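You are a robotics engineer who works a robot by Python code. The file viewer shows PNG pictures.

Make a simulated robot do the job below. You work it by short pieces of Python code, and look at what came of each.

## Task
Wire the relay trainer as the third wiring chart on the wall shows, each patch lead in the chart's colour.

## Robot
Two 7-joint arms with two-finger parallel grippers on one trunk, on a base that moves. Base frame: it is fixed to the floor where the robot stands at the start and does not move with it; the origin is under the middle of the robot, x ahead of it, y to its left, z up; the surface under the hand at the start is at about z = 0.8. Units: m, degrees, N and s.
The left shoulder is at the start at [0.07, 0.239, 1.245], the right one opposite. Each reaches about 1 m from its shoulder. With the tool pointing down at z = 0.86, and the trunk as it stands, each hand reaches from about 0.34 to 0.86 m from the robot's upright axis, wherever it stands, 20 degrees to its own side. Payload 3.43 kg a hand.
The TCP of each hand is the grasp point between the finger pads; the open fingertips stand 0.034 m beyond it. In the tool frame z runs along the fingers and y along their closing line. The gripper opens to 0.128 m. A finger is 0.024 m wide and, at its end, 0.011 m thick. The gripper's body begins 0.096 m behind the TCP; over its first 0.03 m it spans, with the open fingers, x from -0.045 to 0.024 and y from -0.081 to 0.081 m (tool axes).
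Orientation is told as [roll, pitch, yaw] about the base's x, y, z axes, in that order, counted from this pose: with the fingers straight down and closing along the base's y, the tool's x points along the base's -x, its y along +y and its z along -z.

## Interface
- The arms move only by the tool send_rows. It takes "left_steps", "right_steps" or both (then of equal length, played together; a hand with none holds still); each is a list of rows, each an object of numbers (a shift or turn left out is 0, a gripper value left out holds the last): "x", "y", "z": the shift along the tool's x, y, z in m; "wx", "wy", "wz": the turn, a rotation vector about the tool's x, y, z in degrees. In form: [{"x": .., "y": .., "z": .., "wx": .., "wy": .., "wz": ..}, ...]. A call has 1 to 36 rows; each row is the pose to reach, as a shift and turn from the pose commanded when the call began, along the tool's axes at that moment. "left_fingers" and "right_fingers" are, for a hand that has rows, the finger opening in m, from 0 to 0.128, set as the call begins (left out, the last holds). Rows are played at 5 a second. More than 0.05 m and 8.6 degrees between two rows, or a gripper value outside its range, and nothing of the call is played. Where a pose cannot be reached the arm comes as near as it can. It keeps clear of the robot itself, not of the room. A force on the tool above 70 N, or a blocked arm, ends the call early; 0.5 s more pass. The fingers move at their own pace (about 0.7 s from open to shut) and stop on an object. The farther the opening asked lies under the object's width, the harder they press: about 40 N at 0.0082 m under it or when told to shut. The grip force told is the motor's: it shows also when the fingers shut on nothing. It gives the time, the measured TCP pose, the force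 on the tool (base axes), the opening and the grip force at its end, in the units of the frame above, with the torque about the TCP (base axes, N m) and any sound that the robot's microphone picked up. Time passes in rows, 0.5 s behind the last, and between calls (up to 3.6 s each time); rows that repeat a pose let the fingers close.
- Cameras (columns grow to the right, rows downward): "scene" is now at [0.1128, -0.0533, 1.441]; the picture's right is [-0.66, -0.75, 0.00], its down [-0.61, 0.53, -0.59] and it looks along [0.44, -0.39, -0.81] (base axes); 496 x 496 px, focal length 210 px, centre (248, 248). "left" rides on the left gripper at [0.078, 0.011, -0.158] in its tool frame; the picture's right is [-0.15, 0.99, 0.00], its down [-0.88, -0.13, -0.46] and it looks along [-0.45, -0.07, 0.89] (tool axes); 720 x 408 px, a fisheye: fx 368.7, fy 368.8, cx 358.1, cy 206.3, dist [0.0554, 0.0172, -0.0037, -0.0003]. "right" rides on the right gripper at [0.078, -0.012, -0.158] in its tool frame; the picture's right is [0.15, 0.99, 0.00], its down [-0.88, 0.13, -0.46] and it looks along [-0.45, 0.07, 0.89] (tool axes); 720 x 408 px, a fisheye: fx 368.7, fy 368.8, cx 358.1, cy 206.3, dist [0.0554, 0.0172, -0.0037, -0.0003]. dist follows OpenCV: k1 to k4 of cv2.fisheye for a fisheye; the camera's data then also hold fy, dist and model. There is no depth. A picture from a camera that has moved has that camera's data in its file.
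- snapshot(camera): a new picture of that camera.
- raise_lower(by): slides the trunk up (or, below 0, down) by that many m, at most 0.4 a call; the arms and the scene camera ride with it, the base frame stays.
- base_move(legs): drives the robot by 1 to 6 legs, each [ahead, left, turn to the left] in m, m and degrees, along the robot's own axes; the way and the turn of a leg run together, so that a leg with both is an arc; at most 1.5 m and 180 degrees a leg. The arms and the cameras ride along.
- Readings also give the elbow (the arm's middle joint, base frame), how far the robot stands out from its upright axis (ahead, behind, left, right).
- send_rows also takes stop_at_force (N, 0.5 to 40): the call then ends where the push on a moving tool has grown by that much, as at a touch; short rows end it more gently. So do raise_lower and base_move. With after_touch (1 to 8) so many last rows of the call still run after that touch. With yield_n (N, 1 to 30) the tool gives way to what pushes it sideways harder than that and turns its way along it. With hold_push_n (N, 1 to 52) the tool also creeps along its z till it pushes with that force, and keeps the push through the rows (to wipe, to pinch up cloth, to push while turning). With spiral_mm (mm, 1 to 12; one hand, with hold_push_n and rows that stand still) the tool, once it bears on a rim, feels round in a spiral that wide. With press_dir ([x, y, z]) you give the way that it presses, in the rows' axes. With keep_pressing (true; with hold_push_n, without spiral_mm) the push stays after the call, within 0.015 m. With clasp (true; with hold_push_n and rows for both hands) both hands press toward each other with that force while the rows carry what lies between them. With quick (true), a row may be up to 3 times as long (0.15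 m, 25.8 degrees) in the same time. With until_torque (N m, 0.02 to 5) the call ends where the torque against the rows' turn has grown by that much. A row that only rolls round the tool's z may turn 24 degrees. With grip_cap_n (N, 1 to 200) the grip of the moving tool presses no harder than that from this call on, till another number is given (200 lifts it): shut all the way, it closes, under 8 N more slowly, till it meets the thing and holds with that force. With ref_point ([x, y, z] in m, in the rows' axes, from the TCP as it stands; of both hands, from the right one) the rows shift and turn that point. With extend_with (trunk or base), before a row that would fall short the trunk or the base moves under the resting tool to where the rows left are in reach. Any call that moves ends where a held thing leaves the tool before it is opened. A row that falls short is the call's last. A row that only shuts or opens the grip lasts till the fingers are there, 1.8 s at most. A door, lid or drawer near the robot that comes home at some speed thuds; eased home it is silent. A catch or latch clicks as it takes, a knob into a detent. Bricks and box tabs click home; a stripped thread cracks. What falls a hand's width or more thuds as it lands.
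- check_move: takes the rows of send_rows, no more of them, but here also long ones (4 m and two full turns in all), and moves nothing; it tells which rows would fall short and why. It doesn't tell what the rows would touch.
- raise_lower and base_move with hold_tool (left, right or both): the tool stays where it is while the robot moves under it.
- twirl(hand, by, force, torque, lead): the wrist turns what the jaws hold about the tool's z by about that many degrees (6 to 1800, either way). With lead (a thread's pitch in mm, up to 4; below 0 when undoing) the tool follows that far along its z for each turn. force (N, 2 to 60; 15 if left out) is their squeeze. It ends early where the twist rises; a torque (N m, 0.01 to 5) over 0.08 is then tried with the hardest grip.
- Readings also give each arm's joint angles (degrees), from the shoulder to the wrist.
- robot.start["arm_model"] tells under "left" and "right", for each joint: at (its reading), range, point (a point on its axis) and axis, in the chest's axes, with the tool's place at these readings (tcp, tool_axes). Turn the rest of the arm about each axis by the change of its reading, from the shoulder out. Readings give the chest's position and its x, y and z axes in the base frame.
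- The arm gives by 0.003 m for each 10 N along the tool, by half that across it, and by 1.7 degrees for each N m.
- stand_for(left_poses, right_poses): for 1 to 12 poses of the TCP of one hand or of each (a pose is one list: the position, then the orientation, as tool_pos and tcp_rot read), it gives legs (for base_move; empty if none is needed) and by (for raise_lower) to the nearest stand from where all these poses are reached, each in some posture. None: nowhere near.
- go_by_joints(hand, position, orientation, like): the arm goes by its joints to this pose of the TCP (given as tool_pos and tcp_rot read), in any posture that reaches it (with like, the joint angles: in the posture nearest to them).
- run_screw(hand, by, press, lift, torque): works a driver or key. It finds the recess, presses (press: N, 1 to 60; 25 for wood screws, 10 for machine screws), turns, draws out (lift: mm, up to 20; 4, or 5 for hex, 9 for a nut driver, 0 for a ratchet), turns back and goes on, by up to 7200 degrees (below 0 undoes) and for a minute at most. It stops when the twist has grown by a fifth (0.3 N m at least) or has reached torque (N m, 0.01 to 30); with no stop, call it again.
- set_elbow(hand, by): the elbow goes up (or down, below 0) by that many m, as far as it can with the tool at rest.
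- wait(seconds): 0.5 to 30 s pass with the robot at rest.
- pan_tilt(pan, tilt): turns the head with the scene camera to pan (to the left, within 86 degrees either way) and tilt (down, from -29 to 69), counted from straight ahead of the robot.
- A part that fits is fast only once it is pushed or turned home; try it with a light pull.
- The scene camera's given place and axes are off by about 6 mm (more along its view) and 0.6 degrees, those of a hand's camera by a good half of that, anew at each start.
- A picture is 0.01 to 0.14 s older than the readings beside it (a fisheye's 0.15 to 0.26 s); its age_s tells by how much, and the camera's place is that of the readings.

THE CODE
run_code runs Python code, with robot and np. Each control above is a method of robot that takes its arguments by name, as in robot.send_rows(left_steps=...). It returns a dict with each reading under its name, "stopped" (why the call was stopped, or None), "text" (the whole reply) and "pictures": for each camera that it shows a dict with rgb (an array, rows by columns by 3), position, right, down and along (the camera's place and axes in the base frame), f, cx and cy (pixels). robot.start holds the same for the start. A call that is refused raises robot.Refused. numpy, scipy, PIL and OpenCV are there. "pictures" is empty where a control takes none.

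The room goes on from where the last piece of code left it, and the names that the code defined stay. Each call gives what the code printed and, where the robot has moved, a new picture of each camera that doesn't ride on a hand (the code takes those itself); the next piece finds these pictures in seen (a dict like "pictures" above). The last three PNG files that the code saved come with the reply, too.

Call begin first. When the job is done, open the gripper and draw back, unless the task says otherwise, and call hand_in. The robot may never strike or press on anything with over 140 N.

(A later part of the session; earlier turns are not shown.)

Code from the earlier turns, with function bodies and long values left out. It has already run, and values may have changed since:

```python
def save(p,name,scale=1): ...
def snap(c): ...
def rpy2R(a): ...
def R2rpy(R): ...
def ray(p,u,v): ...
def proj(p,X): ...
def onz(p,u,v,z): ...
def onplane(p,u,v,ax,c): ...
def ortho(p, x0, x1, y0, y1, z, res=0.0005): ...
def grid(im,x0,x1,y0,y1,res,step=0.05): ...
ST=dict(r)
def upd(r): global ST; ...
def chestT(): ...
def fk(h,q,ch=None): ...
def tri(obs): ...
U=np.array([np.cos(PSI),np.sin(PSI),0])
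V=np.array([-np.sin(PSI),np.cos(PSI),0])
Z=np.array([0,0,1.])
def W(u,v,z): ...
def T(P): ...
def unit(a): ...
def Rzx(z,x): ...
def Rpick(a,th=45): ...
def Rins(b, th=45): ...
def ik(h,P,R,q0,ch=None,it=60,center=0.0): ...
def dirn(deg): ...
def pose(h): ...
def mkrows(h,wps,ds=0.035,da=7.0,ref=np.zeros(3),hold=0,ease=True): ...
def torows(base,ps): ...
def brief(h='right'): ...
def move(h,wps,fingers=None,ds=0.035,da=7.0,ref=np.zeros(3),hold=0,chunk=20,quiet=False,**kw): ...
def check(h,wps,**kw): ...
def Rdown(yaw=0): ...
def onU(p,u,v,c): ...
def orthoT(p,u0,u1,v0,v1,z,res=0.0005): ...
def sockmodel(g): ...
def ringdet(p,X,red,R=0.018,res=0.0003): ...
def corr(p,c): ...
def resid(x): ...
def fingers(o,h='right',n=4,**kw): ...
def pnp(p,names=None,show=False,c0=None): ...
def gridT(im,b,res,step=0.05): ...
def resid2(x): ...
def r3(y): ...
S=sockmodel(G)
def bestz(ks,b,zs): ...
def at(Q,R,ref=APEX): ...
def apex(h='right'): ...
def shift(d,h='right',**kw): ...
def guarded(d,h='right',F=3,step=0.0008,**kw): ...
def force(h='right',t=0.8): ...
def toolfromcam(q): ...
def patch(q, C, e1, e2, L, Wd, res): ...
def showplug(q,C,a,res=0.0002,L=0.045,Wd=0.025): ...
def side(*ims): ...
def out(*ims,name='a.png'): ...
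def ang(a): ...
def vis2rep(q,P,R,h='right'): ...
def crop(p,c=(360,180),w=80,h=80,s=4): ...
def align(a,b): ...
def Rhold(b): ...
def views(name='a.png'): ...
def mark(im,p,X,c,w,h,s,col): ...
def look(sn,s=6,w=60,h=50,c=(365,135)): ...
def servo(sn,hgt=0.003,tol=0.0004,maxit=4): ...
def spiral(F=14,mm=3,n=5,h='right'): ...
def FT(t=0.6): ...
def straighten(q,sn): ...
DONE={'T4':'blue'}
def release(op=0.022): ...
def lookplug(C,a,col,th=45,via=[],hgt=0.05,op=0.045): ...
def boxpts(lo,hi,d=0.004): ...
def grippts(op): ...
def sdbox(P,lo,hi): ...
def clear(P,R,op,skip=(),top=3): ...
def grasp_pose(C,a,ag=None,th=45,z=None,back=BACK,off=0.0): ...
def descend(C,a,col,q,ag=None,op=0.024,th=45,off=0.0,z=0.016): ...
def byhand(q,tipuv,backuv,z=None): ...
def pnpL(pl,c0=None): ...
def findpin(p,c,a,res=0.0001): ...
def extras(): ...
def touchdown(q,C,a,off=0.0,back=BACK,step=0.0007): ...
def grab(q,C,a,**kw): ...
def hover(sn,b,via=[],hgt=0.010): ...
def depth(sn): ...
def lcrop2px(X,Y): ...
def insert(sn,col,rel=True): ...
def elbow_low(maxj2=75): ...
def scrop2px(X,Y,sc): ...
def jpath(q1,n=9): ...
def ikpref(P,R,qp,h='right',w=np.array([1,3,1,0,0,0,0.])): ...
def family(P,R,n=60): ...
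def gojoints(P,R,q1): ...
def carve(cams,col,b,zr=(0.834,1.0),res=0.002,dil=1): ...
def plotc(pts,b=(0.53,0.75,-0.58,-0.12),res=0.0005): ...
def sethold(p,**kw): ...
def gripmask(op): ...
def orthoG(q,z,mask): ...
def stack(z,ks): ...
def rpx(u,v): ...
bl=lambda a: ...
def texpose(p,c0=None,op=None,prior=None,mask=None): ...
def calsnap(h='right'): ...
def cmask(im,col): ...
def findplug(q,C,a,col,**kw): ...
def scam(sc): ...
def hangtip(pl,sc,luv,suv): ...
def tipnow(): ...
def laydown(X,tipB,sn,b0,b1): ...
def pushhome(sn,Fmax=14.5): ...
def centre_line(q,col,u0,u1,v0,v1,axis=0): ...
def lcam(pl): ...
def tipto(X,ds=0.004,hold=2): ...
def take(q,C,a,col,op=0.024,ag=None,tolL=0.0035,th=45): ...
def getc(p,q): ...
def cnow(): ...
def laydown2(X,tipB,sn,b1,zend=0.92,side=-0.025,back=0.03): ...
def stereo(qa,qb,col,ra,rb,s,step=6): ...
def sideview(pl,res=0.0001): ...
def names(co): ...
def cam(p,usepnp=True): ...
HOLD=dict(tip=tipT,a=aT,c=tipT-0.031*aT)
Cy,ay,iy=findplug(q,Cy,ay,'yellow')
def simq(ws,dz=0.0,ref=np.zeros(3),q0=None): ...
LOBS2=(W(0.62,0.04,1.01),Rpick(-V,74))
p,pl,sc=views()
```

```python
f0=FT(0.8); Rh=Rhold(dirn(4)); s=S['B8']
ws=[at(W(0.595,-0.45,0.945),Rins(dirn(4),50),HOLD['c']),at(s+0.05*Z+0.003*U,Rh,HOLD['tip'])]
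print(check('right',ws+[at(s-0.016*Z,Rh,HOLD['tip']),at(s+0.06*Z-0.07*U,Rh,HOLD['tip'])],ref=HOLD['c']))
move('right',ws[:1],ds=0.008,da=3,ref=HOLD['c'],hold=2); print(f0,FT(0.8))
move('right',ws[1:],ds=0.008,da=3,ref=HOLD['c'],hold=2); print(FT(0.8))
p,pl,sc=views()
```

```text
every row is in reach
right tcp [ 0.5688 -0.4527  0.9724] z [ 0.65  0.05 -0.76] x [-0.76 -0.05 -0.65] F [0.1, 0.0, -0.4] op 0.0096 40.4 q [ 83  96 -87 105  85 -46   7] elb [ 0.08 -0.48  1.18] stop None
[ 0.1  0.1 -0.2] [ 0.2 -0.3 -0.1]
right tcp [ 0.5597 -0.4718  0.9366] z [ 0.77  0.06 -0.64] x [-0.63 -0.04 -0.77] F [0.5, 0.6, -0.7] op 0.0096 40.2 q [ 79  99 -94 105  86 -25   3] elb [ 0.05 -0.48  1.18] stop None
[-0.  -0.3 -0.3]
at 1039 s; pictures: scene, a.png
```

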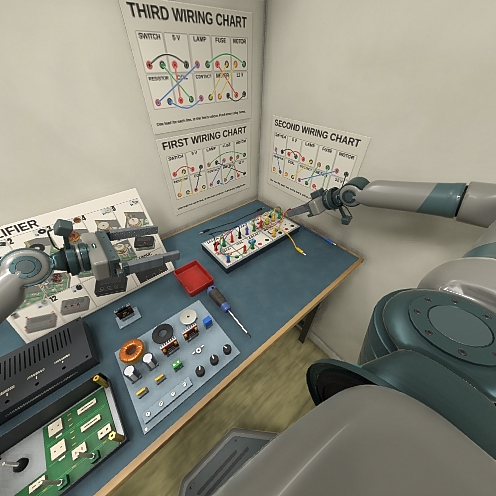

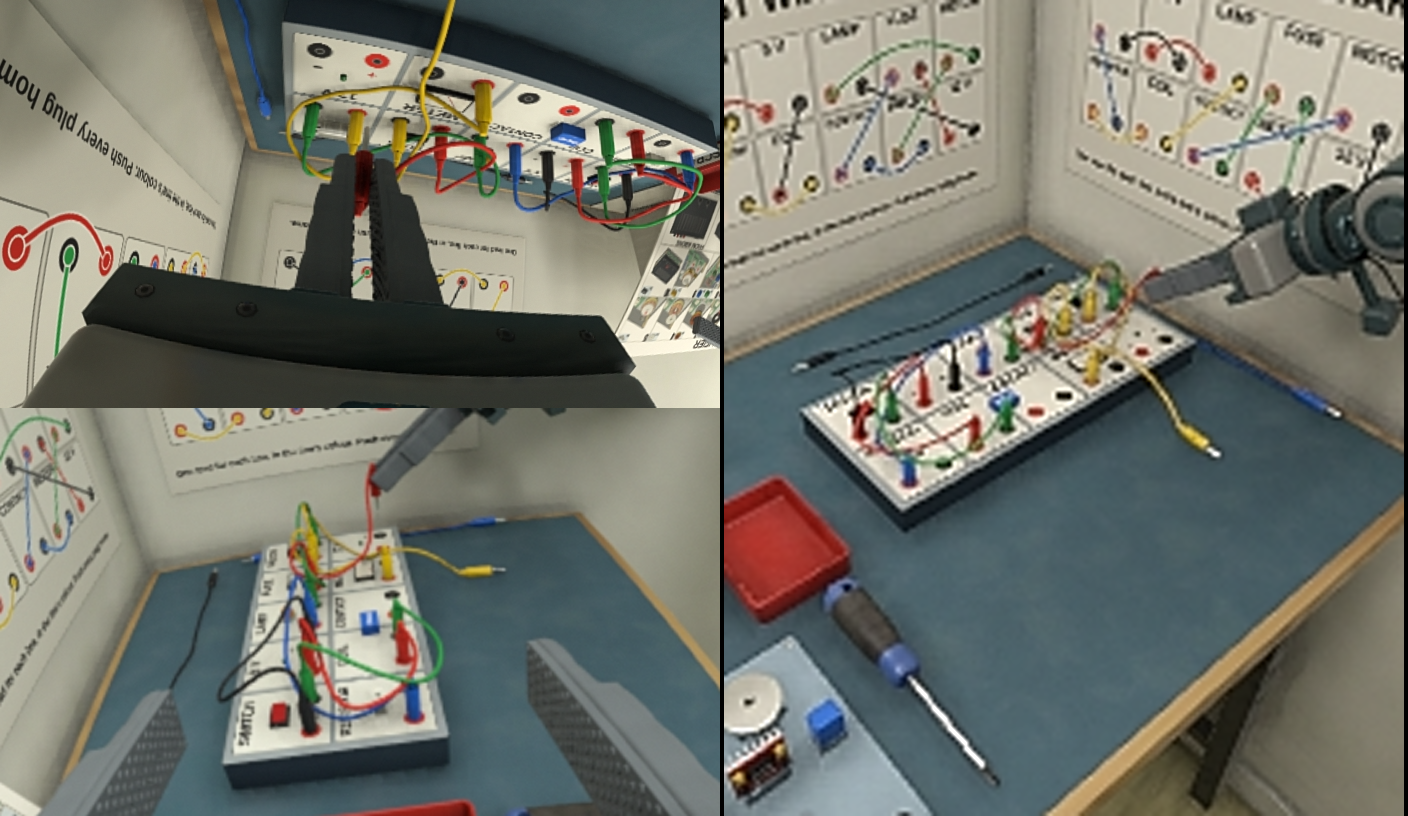

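```python
move('right',at(s+0.011*Z,Rh,HOLD['tip']),ds=0.006,ref=HOLD['c'],hold=3)
q,tip,ax,im=servo('B8',0.003,tol=0.0005); out(q['rgb'],im)
```

```text
right tcp [ 0.5556 -0.4717  0.8945] z [ 0.77  0.05 -0.63] x [-0.63 -0.04 -0.77] F [0.0, 0.2, 0.8] op 0.0096 40.4 q [ 76  98 -98 104  79 -18   8] elb [ 0.05 -0.48  1.17] stop None
n 32 tip-socket mm [-3.1 -1.6  8.2] axis [-0.004 -0.003 -1.   ]
n 28 tip-socket mm [ 0.  -0.4  2.6] axis [-0.006 -0.002 -1.   ]
at 1042 s; pictures: scene, a.png
```

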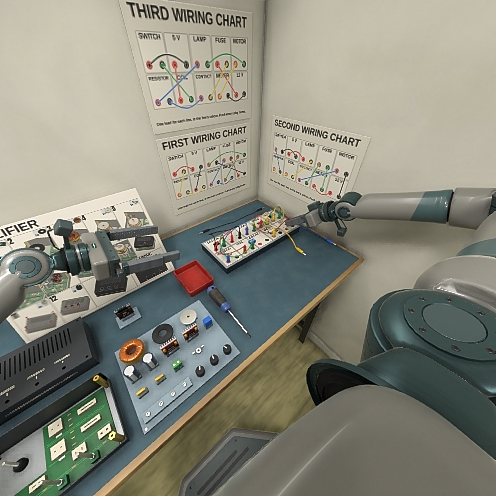

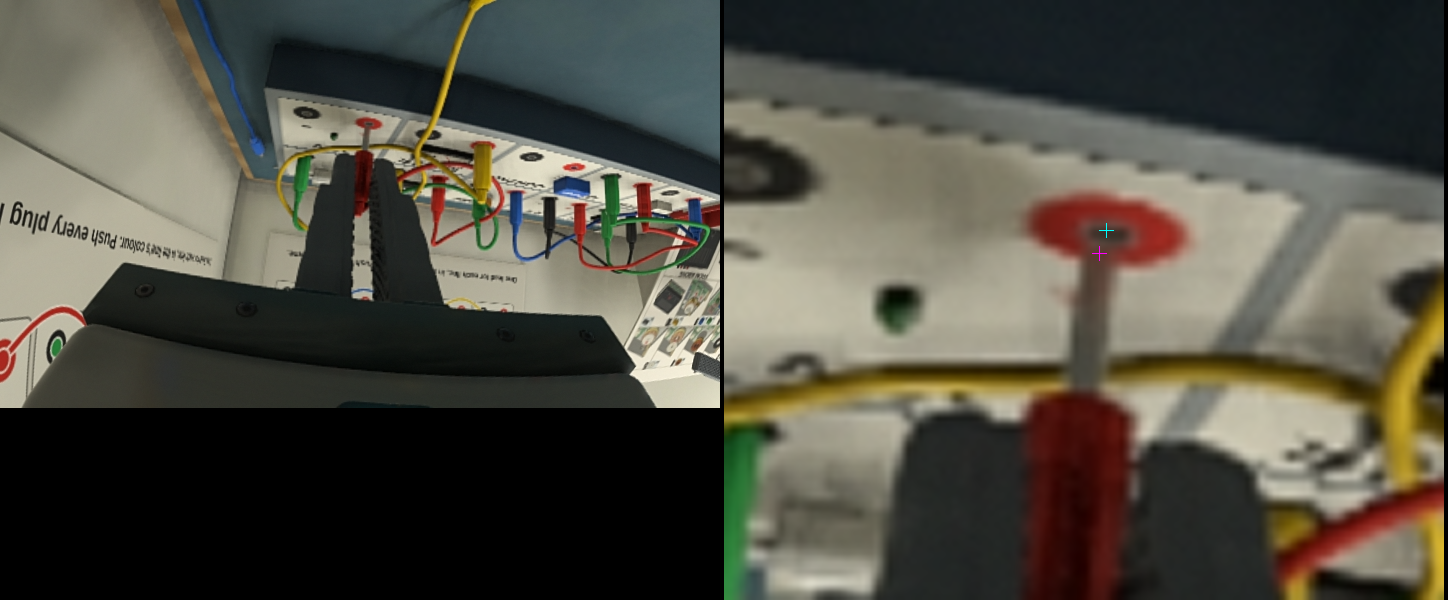

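```python
ok,im=insert('B8','red'); print(ok); brief()
p,pl,sc=views(); out(im,name='b.png')
```

```text
guarded: [] moved [-0.001  -0.0002 -0.0137] F [-0.9, 1.6, 2.9]
  entry [-0.1 -0.  -7.2] n 25
  push: -10.5/4N -11.6/8N -12.2/10N -12.7/11N -15.9/9N* -16.8/10N -16.9/13N -16.9/16N snap True lat [0.4 0.1] [-3.3 -0.1 16. ] n 17
  unloaded [-1.2  0.1  5. ] [  0.2   0.  -16.9]
True
right tcp [ 0.4898 -0.4749  0.9405] z [ 0.77  0.05 -0.63] x [-0.63 -0.05 -0.78] F [0.3, -0.7, 0.4] op 0.0219 0.1 q [ 73 108 -92 112  88 -20  -1] elb [-0.01 -0.47  1.2 ] stop None
at 1061 s; pictures: scene, a.png, b.png
```

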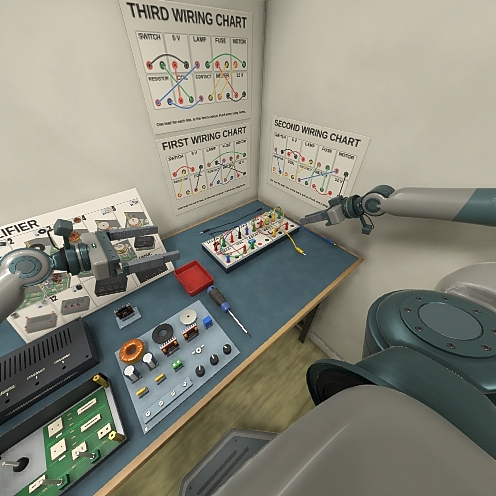

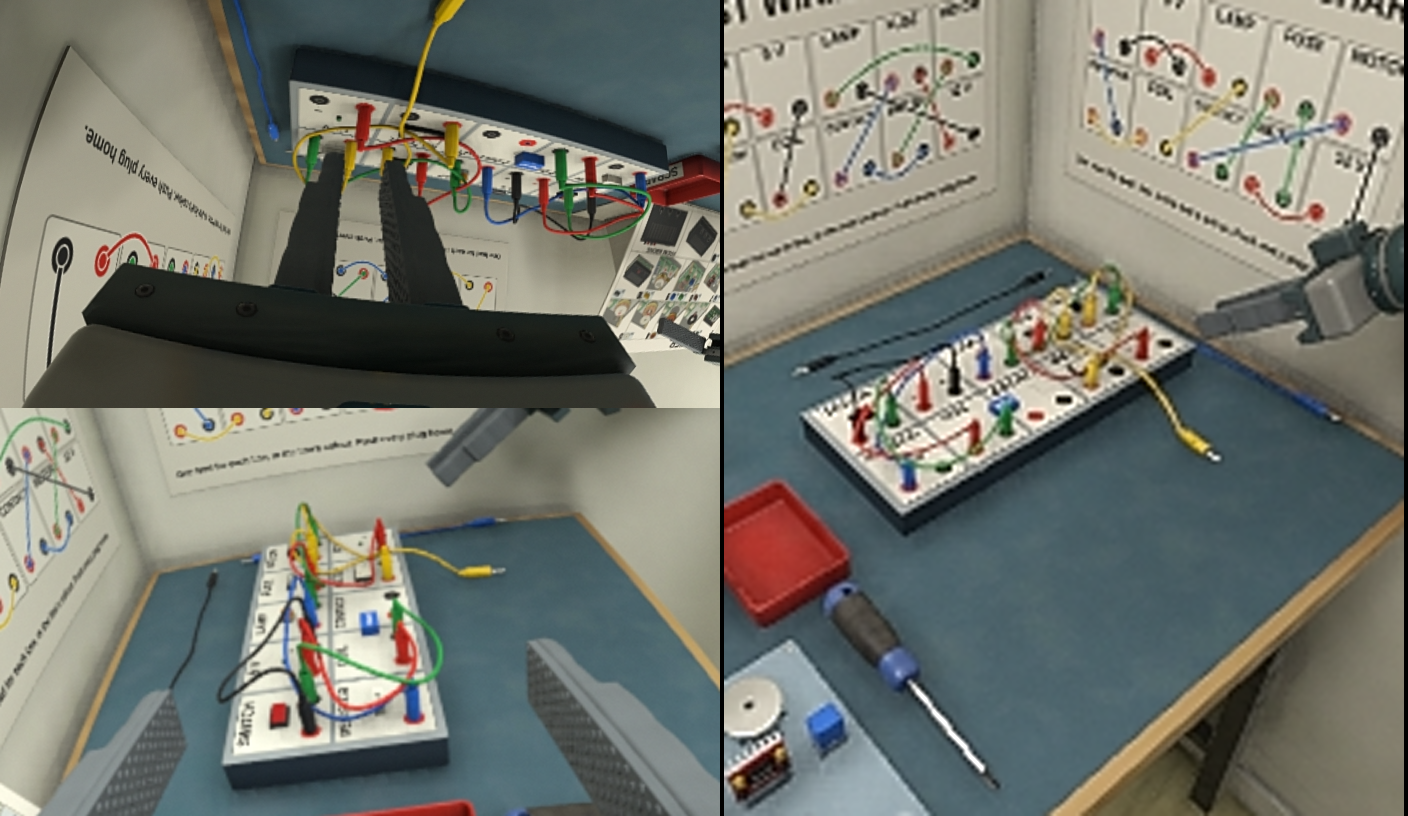

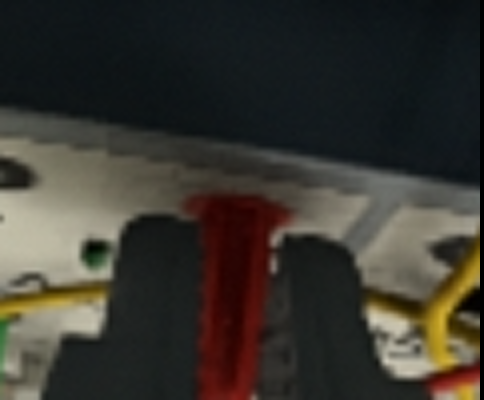

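```python
move('right',[(W(0.49,-0.45,0.97),Rins(dirn(4),60))],ds=0.02)
r=upd(robot.raise_lower(by=0.15,hold_tool='both')); print(extras()); brief()
t=(W(0.56,-0.42,0.985),Rzx(-Z,dirn(180))); print(check('right',t)); move('right',t,ds=0.02,hold=3,fingers=0.06)
p,pl,sc=views(); q,n=cam(p); Cy,ay,iy=findplug(q,Cy,ay,'yellow'); print(n,T(Cy),ang(ay),iy)
for th in (45,42,39): print(th,clear(*grasp_pose(Cy,ay,th=th),0.024))
```

```text
right tcp [ 0.4895 -0.4502  0.9689] z [ 0.5   0.03 -0.87] x [-0.86 -0.06 -0.5 ] F [-0.9, 0.5, 0.8] op 0.0219 0.0 q [ 72 102 -75 111  89 -57   7] elb [ 0.03 -0.48  1.2 ] stop None
[]
right tcp [ 0.4898 -0.4495  0.968 ] z [ 0.5   0.04 -0.87] x [-0.86 -0.06 -0.5 ] F [-0.2, -0.2, -0.1] op 0.0219 0.0 q [ 66  97 -93 107  78 -34  12] elb [ 0.07 -0.49  1.33] stop None
every row is in reach
right tcp [ 0.5585 -0.4191  0.9851] z [ 0.    0.01 -1.  ] x [-1.    0.01  0.  ] F [0.1, -0.1, 0.7] op 0.0596 0.0 q [ 74  75 -84  87  86 -80  13] elb [ 0.22 -0.46  1.28] stop None
  pin not found
37 [ 0.4808 -0.4373  0.8035] 175.14268294941718 (np.float64(0.029987081596487854), np.float64(0.011701624681285851))
45 [(3.4, 'body', 'B8'), (7.3, 'body', 'B6'), (17.2, 'finger', 'B8')]
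42 [(4.6, 'body', 'B8'), (8.6, 'body', 'B6'), (23.4, 'finger', 'B8')]
39 [(8.5, 'body', 'B8'), (10.3, 'body', 'B6'), (29.5, 'finger', 'B8')]
at 1067 s; pictures: scene, a.png
```

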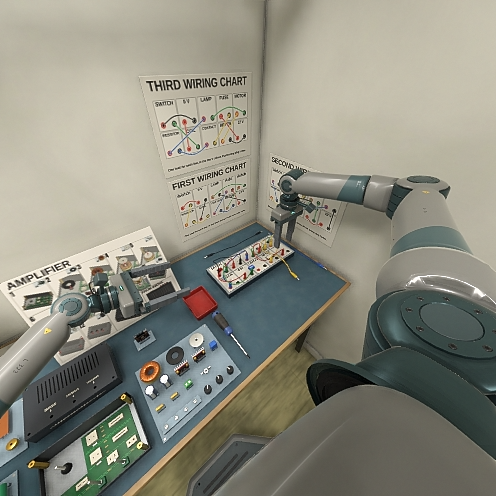

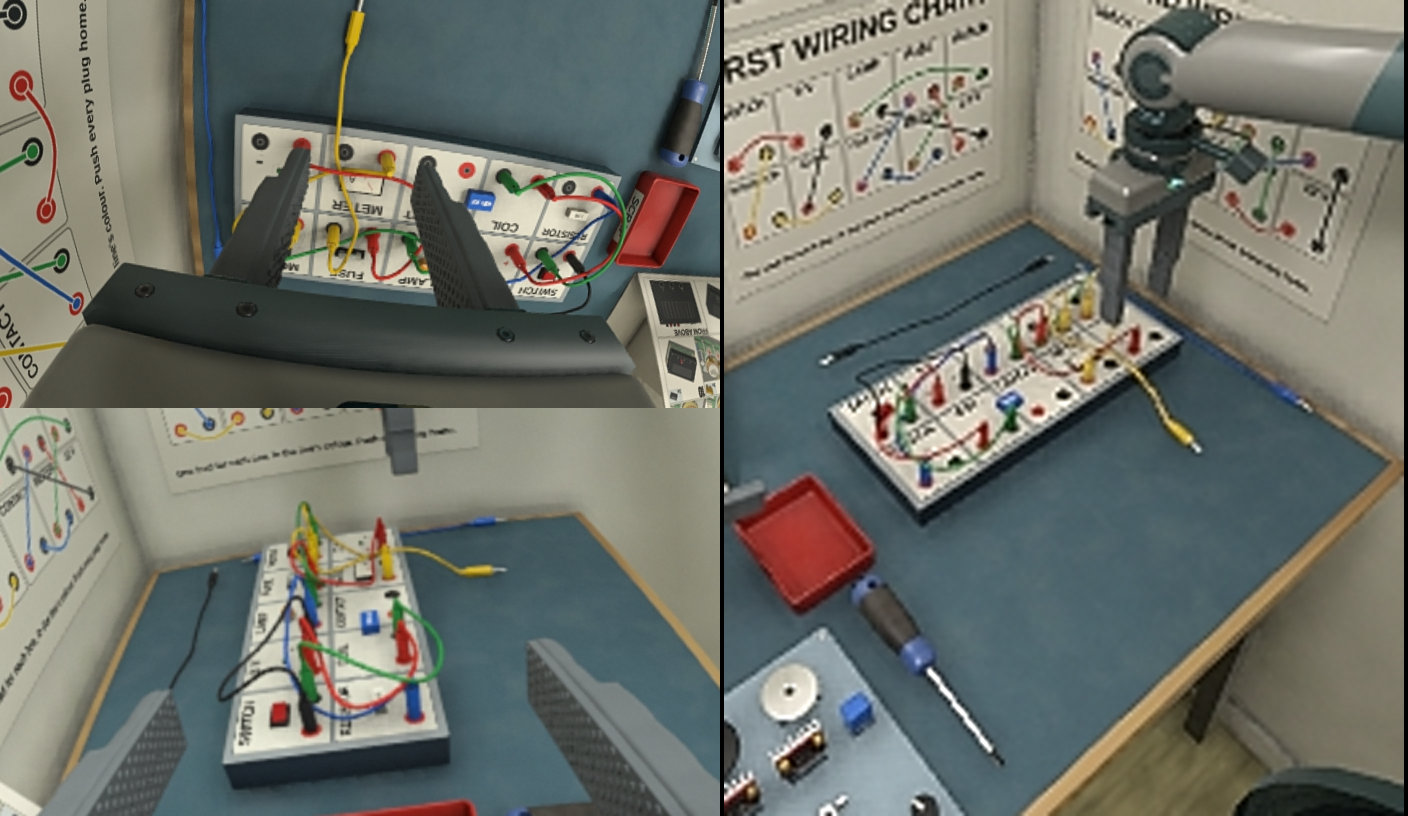

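```python
res=lookplug(Cy,ay,'yellow',th=39,via=[(W(0.52,-0.435,0.96),Rpick(dirn(177),15))])
q,Cy,ay,info=res; cl=clear(*grasp_pose(Cy,ay,th=39),0.024); print(cl)
if cl[0][0]>6:
    good,ims,last=take(q,Cy,ay,'yellow',th=39); print(good); out(*ims)
```

```text
right tcp [ 0.5165 -0.4429  0.8856] z [-0.63  0.05 -0.77] x [-0.77  0.07  0.63] F [0.2, 1.0, 0.0] op 0.0446 0.1 q [  68   50  -93   40   92 -105   -6] elb [ 0.36 -0.36  1.21] stop None
look 0 [ 0.4808 -0.4361  0.8035] 175.3 [0.0302 0.0113] out 0.7
[(8.5, 'body', 'B8'), (10.1, 'body', 'B6'), (29.5, 'finger', 'B8')]
relook 0 [ 0.4798 -0.437   0.8035] 174.6 [0.0295 0.0108] apex-want mm [1.6 0.4 8.5]
  guarded: ["stopped in row 21 (right hand): the force on the tool changed by as much as was asked; the commanded pose now lies on the row's line, as far along as the tool got"] moved [-0.      0.0009 -0.0129] F [0.5, 0.4, -0.4]
  touch: n 0 apex vis [ 0.4883 -0.4377  0.8011] rep [ 0.4867 -0.4371  0.7993]
  hold: pin 17.3..32.7 y 0.7 c [-0.0037  0.      0.037 ] a [ 0.7804 -0.      0.6252] op 0.0095
True
at 1080 s; pictures: scene, a.png
```

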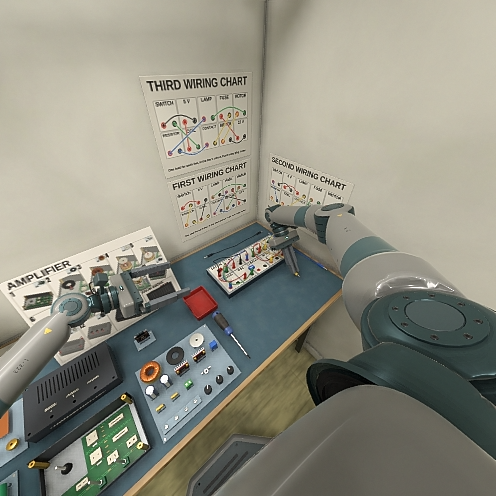

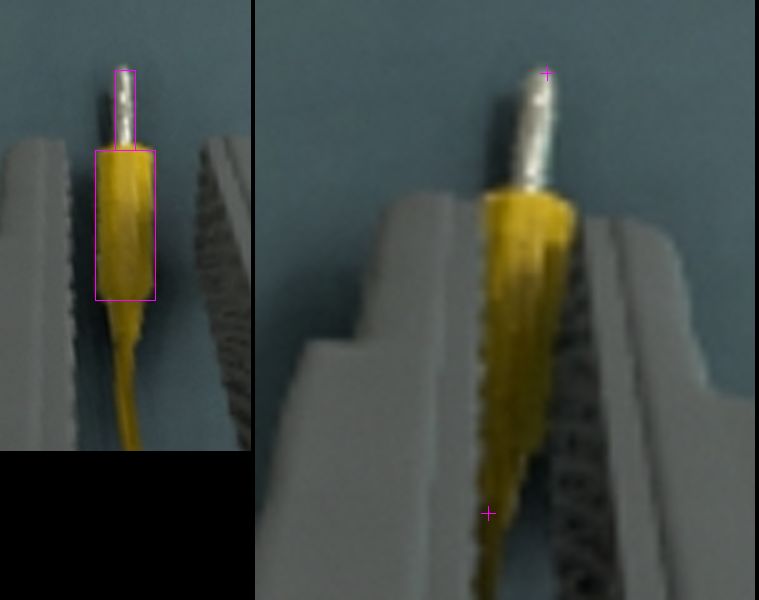

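```python
ws=[at(W(0.50,-0.435,0.87),pose('right')[1],HOLD['c']),at(W(0.525,-0.43,0.91),Rzx(-Z,dirn(178)),HOLD['c']),at(W(0.535,-0.42,0.935),Rins(dirn(0),72),HOLD['c'])]
c=check('right',ws,ref=HOLD['c']); print(c)
move('right',ws,ds=0.012,da=5,ref=HOLD['c'],hold=2)
r=upd(robot.raise_lower(by=-0.14,hold_tool='both')); print(extras()); brief(); print(ST['stands out'],ST['chest position'])
p,pl,sc=views()
```

```text
every row is in reach
right tcp [ 0.5197 -0.4203  0.9687] z [ 0.31 -0.   -0.95] x [-0.95 -0.   -0.31] F [-0.4, -0.5, -0.4] op 0.0095 40.0 q [ 64  88 -83 105  77 -55  20] elb [ 0.13 -0.48  1.3 ] stop None
[]
right tcp [ 0.5199 -0.4203  0.9688] z [ 0.31 -0.   -0.95] x [-0.95 -0.   -0.31] F [-0.1, 0.1, 0.7] op 0.0095 40.1 q [ 73  91 -71 108  85 -74  17] elb [ 0.11 -0.49  1.19] stop None
[0.686, 0.299, 0.451, 0.736] [0.0423, 0.1783, 1.1843]
at 1087 s; pictures: scene, a.png
```

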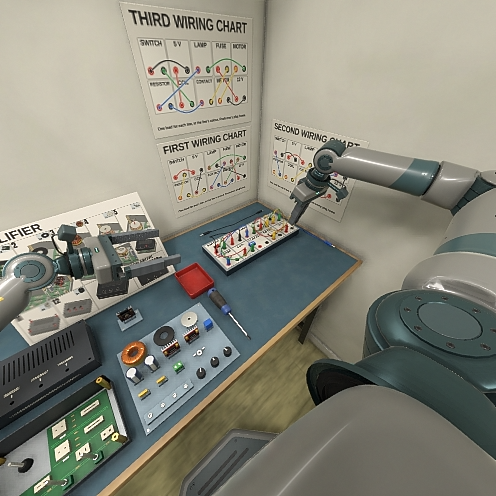

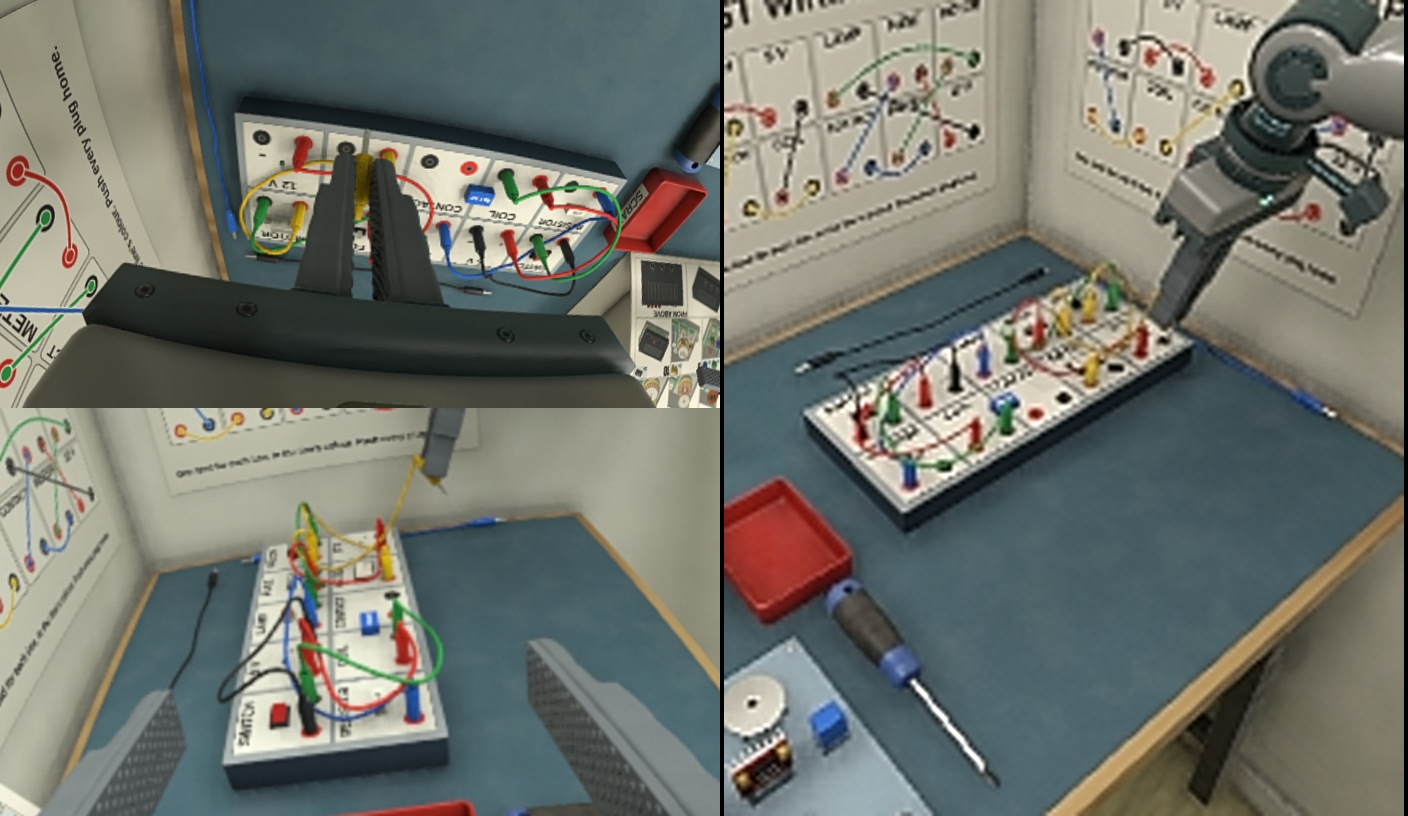

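```python
Rh=Rhold(dirn(0)); s=S['B5']
print(clear(*at(s-0.016*Z,Rh,HOLD['tip']),0.022,skip=('trainer',)))
ws=[at(W(0.60,-0.42,0.96),Rins(dirn(0),60),HOLD['c']),at(W(0.625,-0.385,0.965),Rins(dirn(0),52),HOLD['c']),at(W(0.615,-0.35,0.95),Rins(dirn(0),47),HOLD['c'])]
c=check('right',ws+[at(s-0.016*Z,Rh,HOLD['tip']),at(s+0.06*Z-0.07*U,Rh,HOLD['tip'])],ref=HOLD['c']); print(c)
move('right',ws,ds=0.008,da=3,ref=HOLD['c'],hold=2); print(FT(0.6))
p,pl,sc=views()
```

```text
[(9.9, 'finger', 'B6'), (22.1, 'finger', 'meter'), (25.8, 'finger', 'relay')]
every row is in reach
right tcp [ 0.5859 -0.3492  0.9749] z [ 0.68 -0.   -0.73] x [-0.73  0.   -0.68] F [0.2, -0.2, -1.1] op 0.0095 40.2 q [ 66  90 -72 120  61 -49  41] elb [ 0.11 -0.48  1.18] stop None
[ 0.1  0.  -0.2]
at 1093 s; pictures: scene, a.png
```

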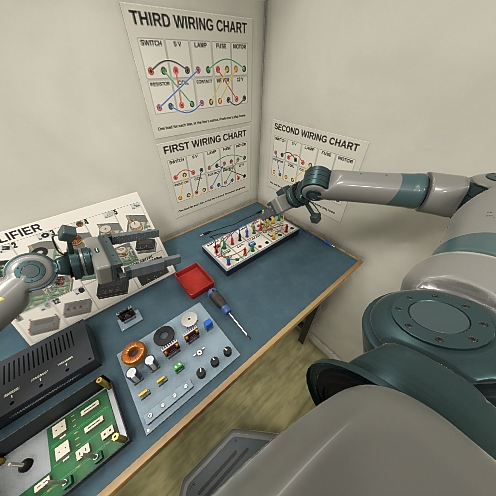

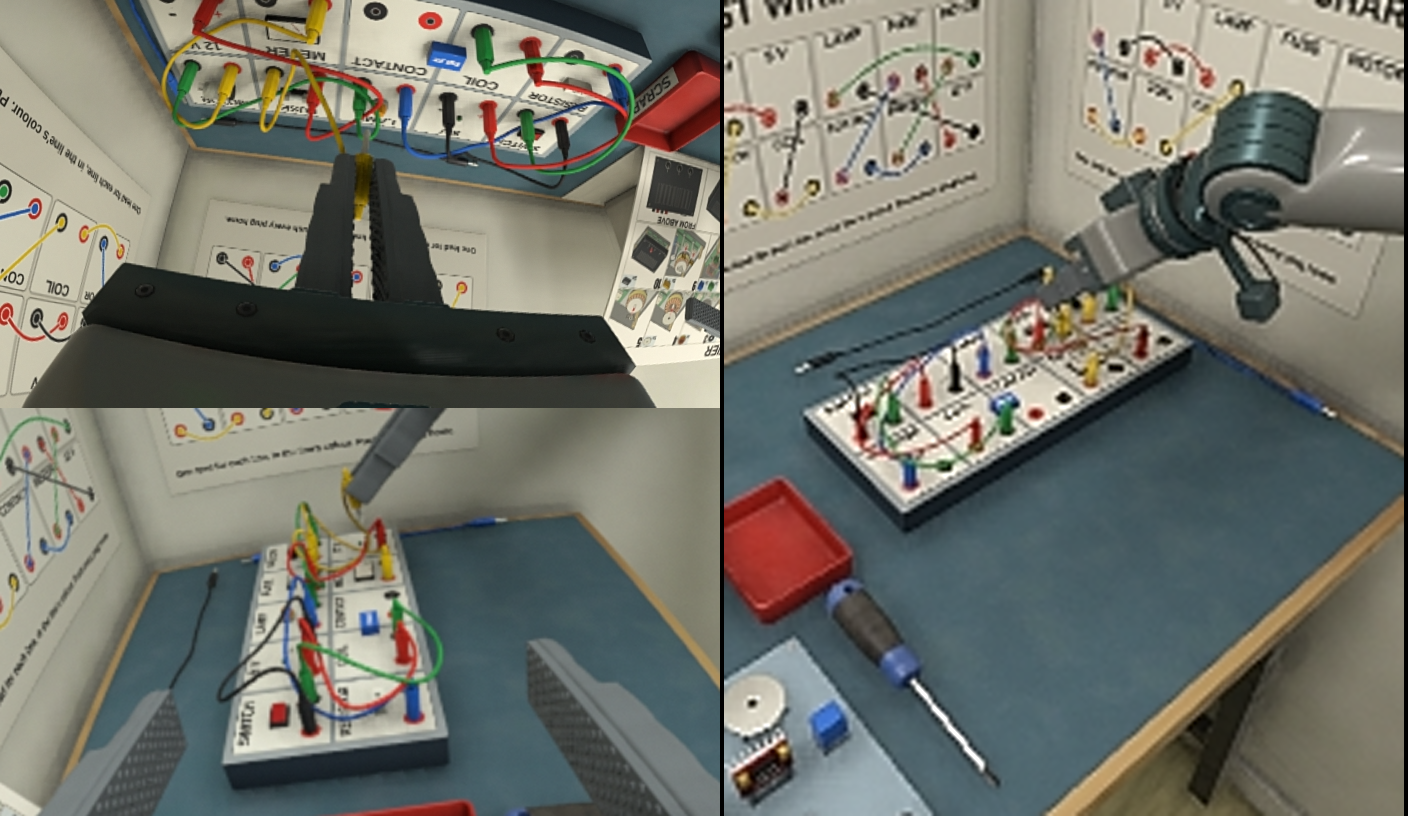

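```python
ws=[at(W(0.612,-0.345,0.885),Rh,HOLD['tip']),at(W(0.605,-0.348,0.858),Rh,HOLD['tip'])]
move('right',ws,ds=0.006,da=3,ref=HOLD['c'],hold=2)
p,pl,sc=views()
```

```text
right tcp [ 0.5753 -0.3476  0.909 ] z [ 0.78 -0.   -0.63] x [-0.63 -0.   -0.78] F [0.1, -0.4, 0.3] op 0.0095 39.9 q [ 58  92 -81 121  30 -33  64] elb [ 0.1  -0.48  1.18] stop None
at 1096 s; pictures: scene, a.png
```

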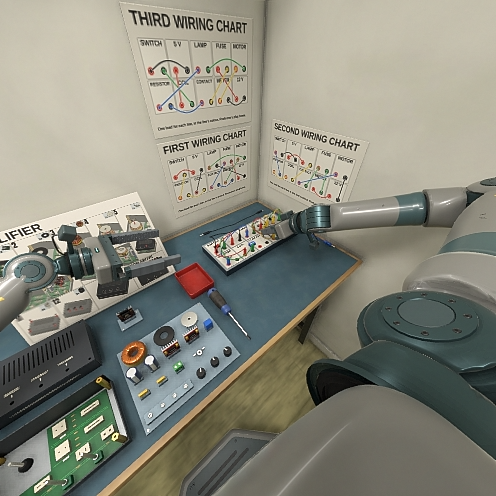

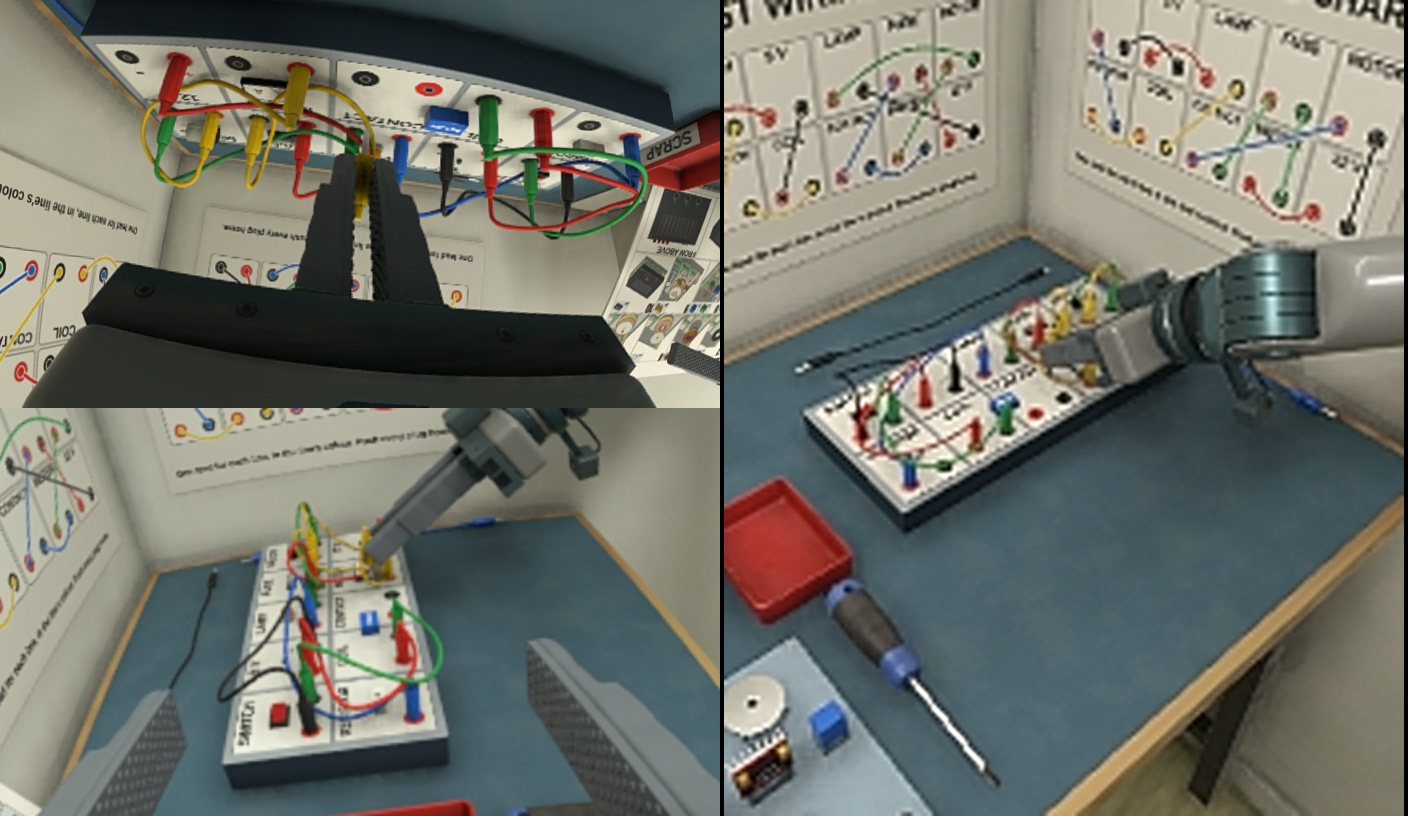

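```python
move('right',[at(s+0.024*Z-0.004*U,Rh,HOLD['tip']),at(s+0.012*Z,Rh,HOLD['tip'])],ds=0.005,ref=HOLD['c'],hold=3)
q,tip,ax,im=look('B5'); pl=calsnap('left'); out(q['rgb'],im); out(crop(pl,(370,100),50,50,6),name='b.png')
```

```text
right tcp [ 0.555  -0.3575  0.8939] z [ 0.78  0.   -0.63] x [-0.63 -0.   -0.78] F [0.4, -0.4, 0.5] op 0.0095 40.2 q [ 57  94 -83 122  26 -30  68] elb [ 0.08 -0.48  1.18] stop None
n 25 tip-socket mm [-3.  -2.4  8.9] axis [-0.007 -0.001 -1.   ]
at 1099 s; pictures: scene, a.png, b.png
```

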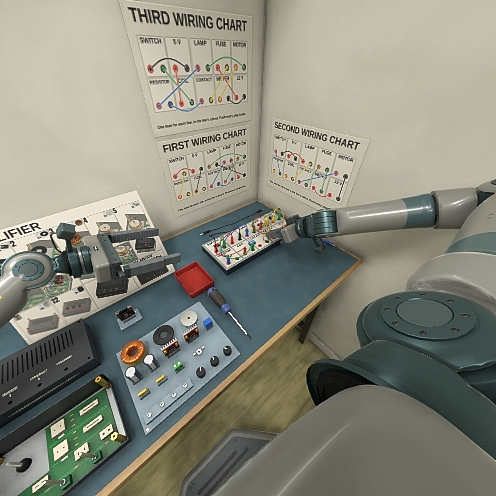

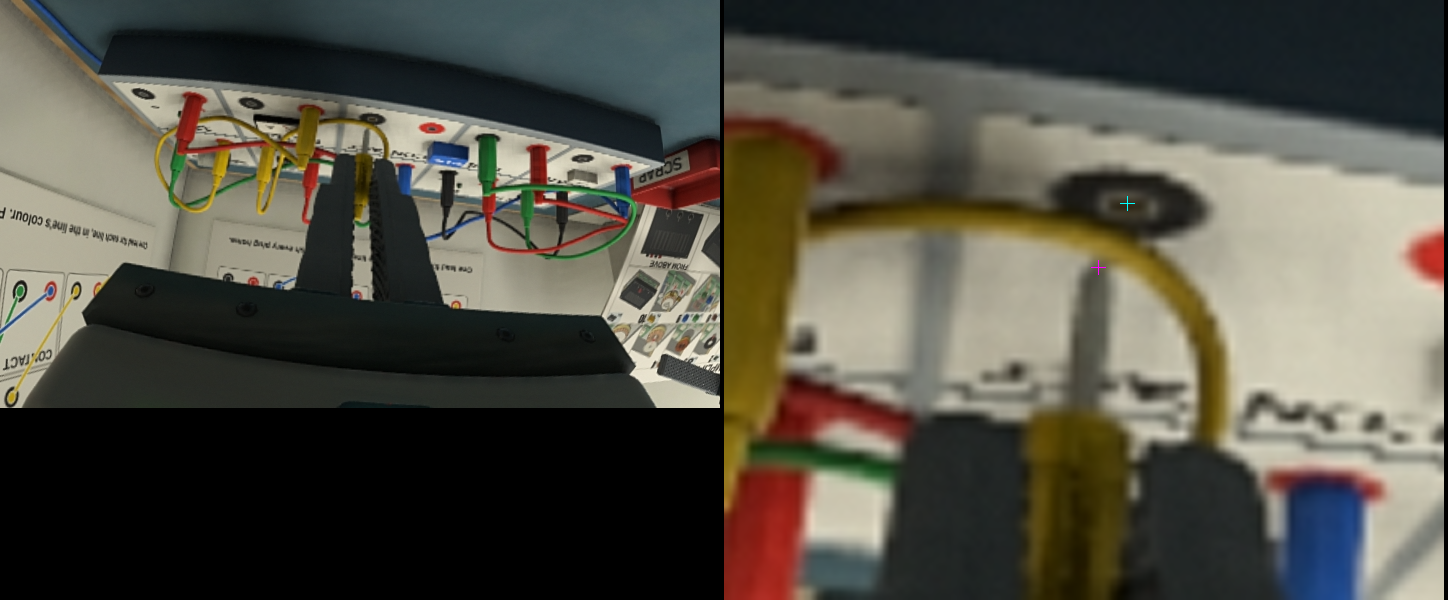

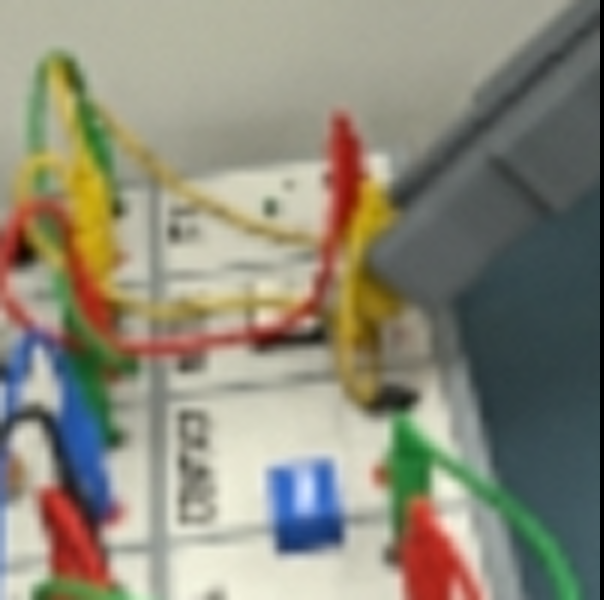

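```python
tipto(s+0.0025*Z-0.004*U); tipto(s+0.002*Z+0.016*U+0.002*V,ds=0.003); q,tip,ax,im0=look('B5')
tipto(s+0.003*Z,ds=0.003); q,tip,ax,im=servo('B5',0.002,tol=0.0005); pl=calsnap('left')
out(im0,im); out(crop(pl,(370,100),50,50,6),name='b.png')
```

```text
n 26 tip-socket mm [14.9  2.4  0.8] axis [-0.005 -0.001 -1.   ]
n 27 tip-socket mm [2.  0.1 2.8] axis [-0.004 -0.    -1.   ]
n 26 tip-socket mm [-1.5 -0.1  2.7] axis [-0.003 -0.001 -1.   ]
n 24 tip-socket mm [ 0.1 -0.2  1.1] axis [-0.003 -0.001 -1.   ]
at 1105 s; pictures: scene, a.png, b.png
```

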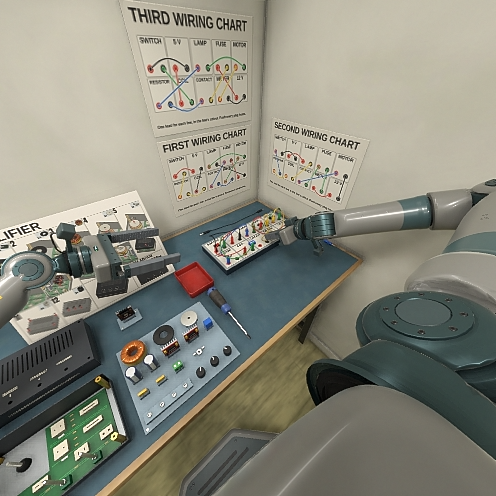

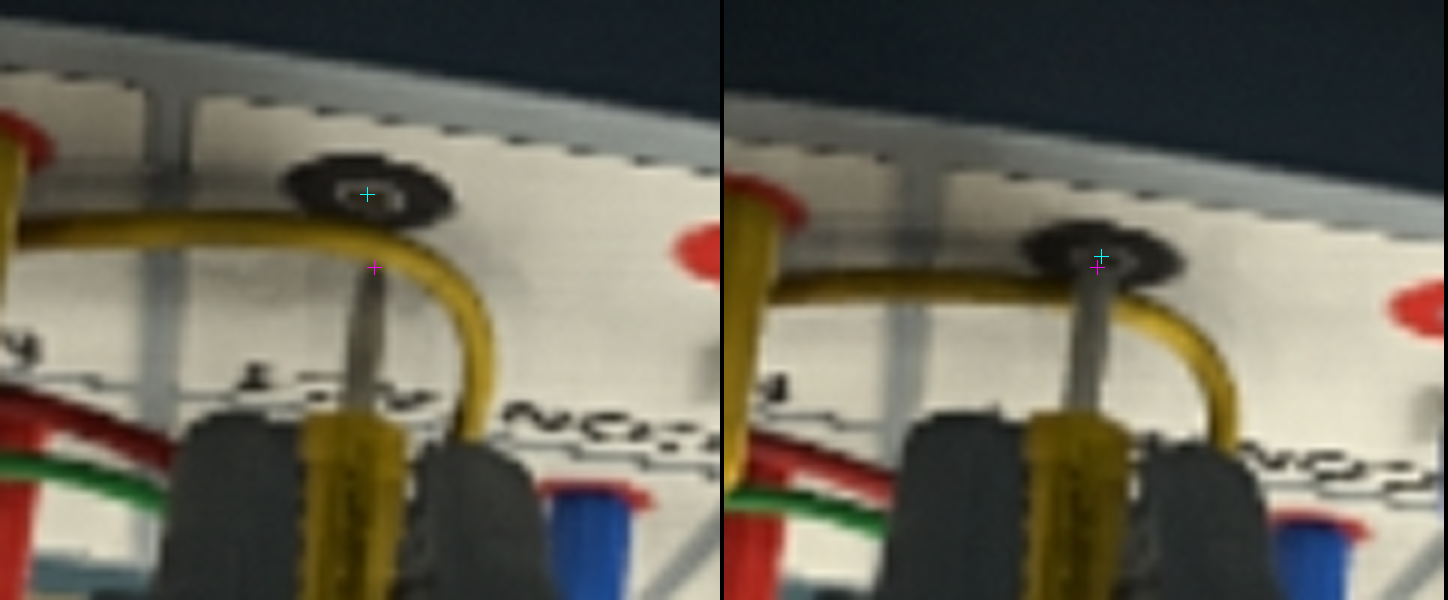

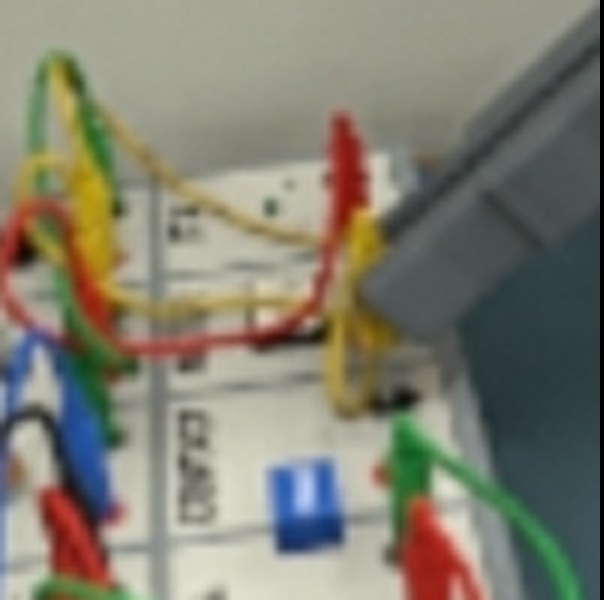

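```python
r=guarded(-0.0115*Z,F=7,step=0.0007); print(FT(0.5))
q,tip,ax,im=look('B5'); pl=calsnap('left'); out(im,crop(pl,(370,100),50,50,6))
```

```text
guarded: [] moved [-0.0009  0.0011 -0.0096] F [-1.9, -0.2, 3.0]
[-1.3 -0.1  3.3]
n 25 tip-socket mm [-0.4  0.2 -9.2] axis [-0.002 -0.002 -1.   ]
at 1109 s; pictures: scene, a.png
```

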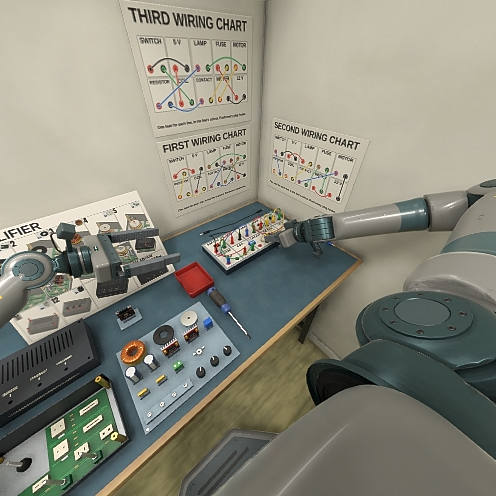

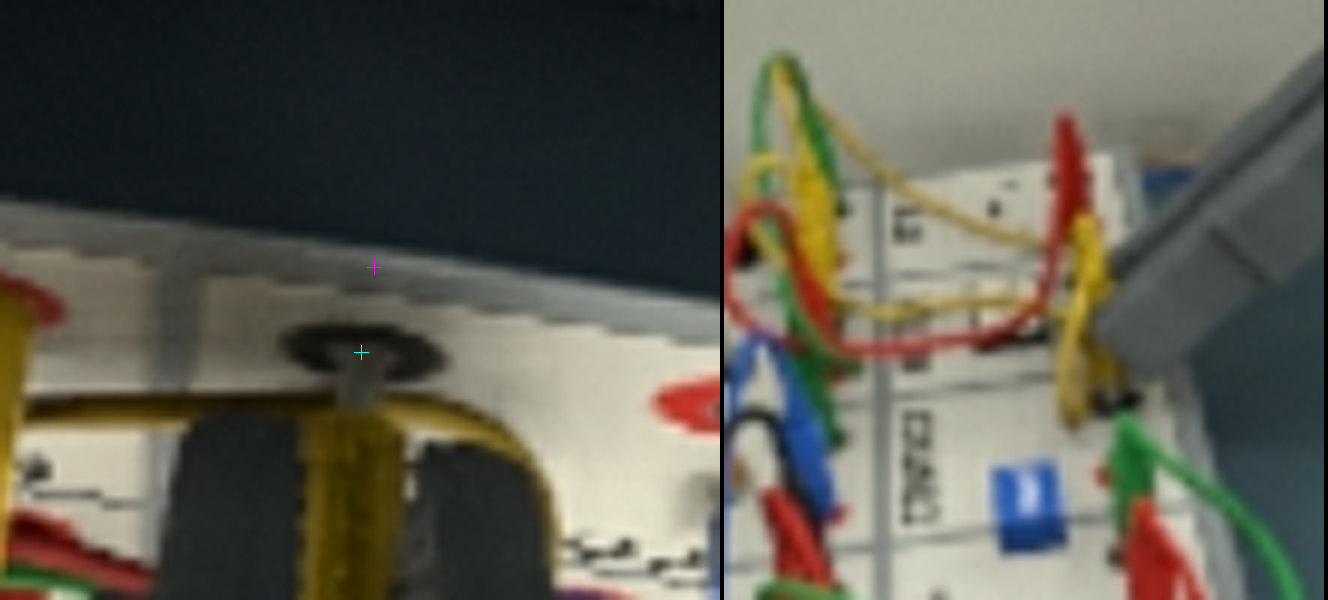

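```python
dz,snapped,q=pushhome('B5'); im=crop(q,(365,150),60,50,4)
if snapped and dz<-14.5: DONE['B5']='yellow'; release()
brief(); p,pl,sc=views(); out(im,name='b.png')
```

```text
push: -10.7/6N -12.2/10N -12.5/11N -12.9/13N -16.3/9N* -16.8/10N -16.9/13N -16.9/16N snap True lat [-0.2  0.2] [-4.2 -0.9 16.4] n 19
  unloaded [-2.3 -0.6  5.4] [ -0.3   0.2 -16.9]
right tcp [ 0.4898 -0.3546  0.9372] z [ 0.78  0.   -0.62] x [-0.62  0.   -0.78] F [0.1, -0.2, -0.3] op 0.0217 0.0 q [ 53 105 -80 132  24 -29  71] elb [ 0.02 -0.48  1.23] stop None
at 1124 s; pictures: scene, a.png, b.png
```

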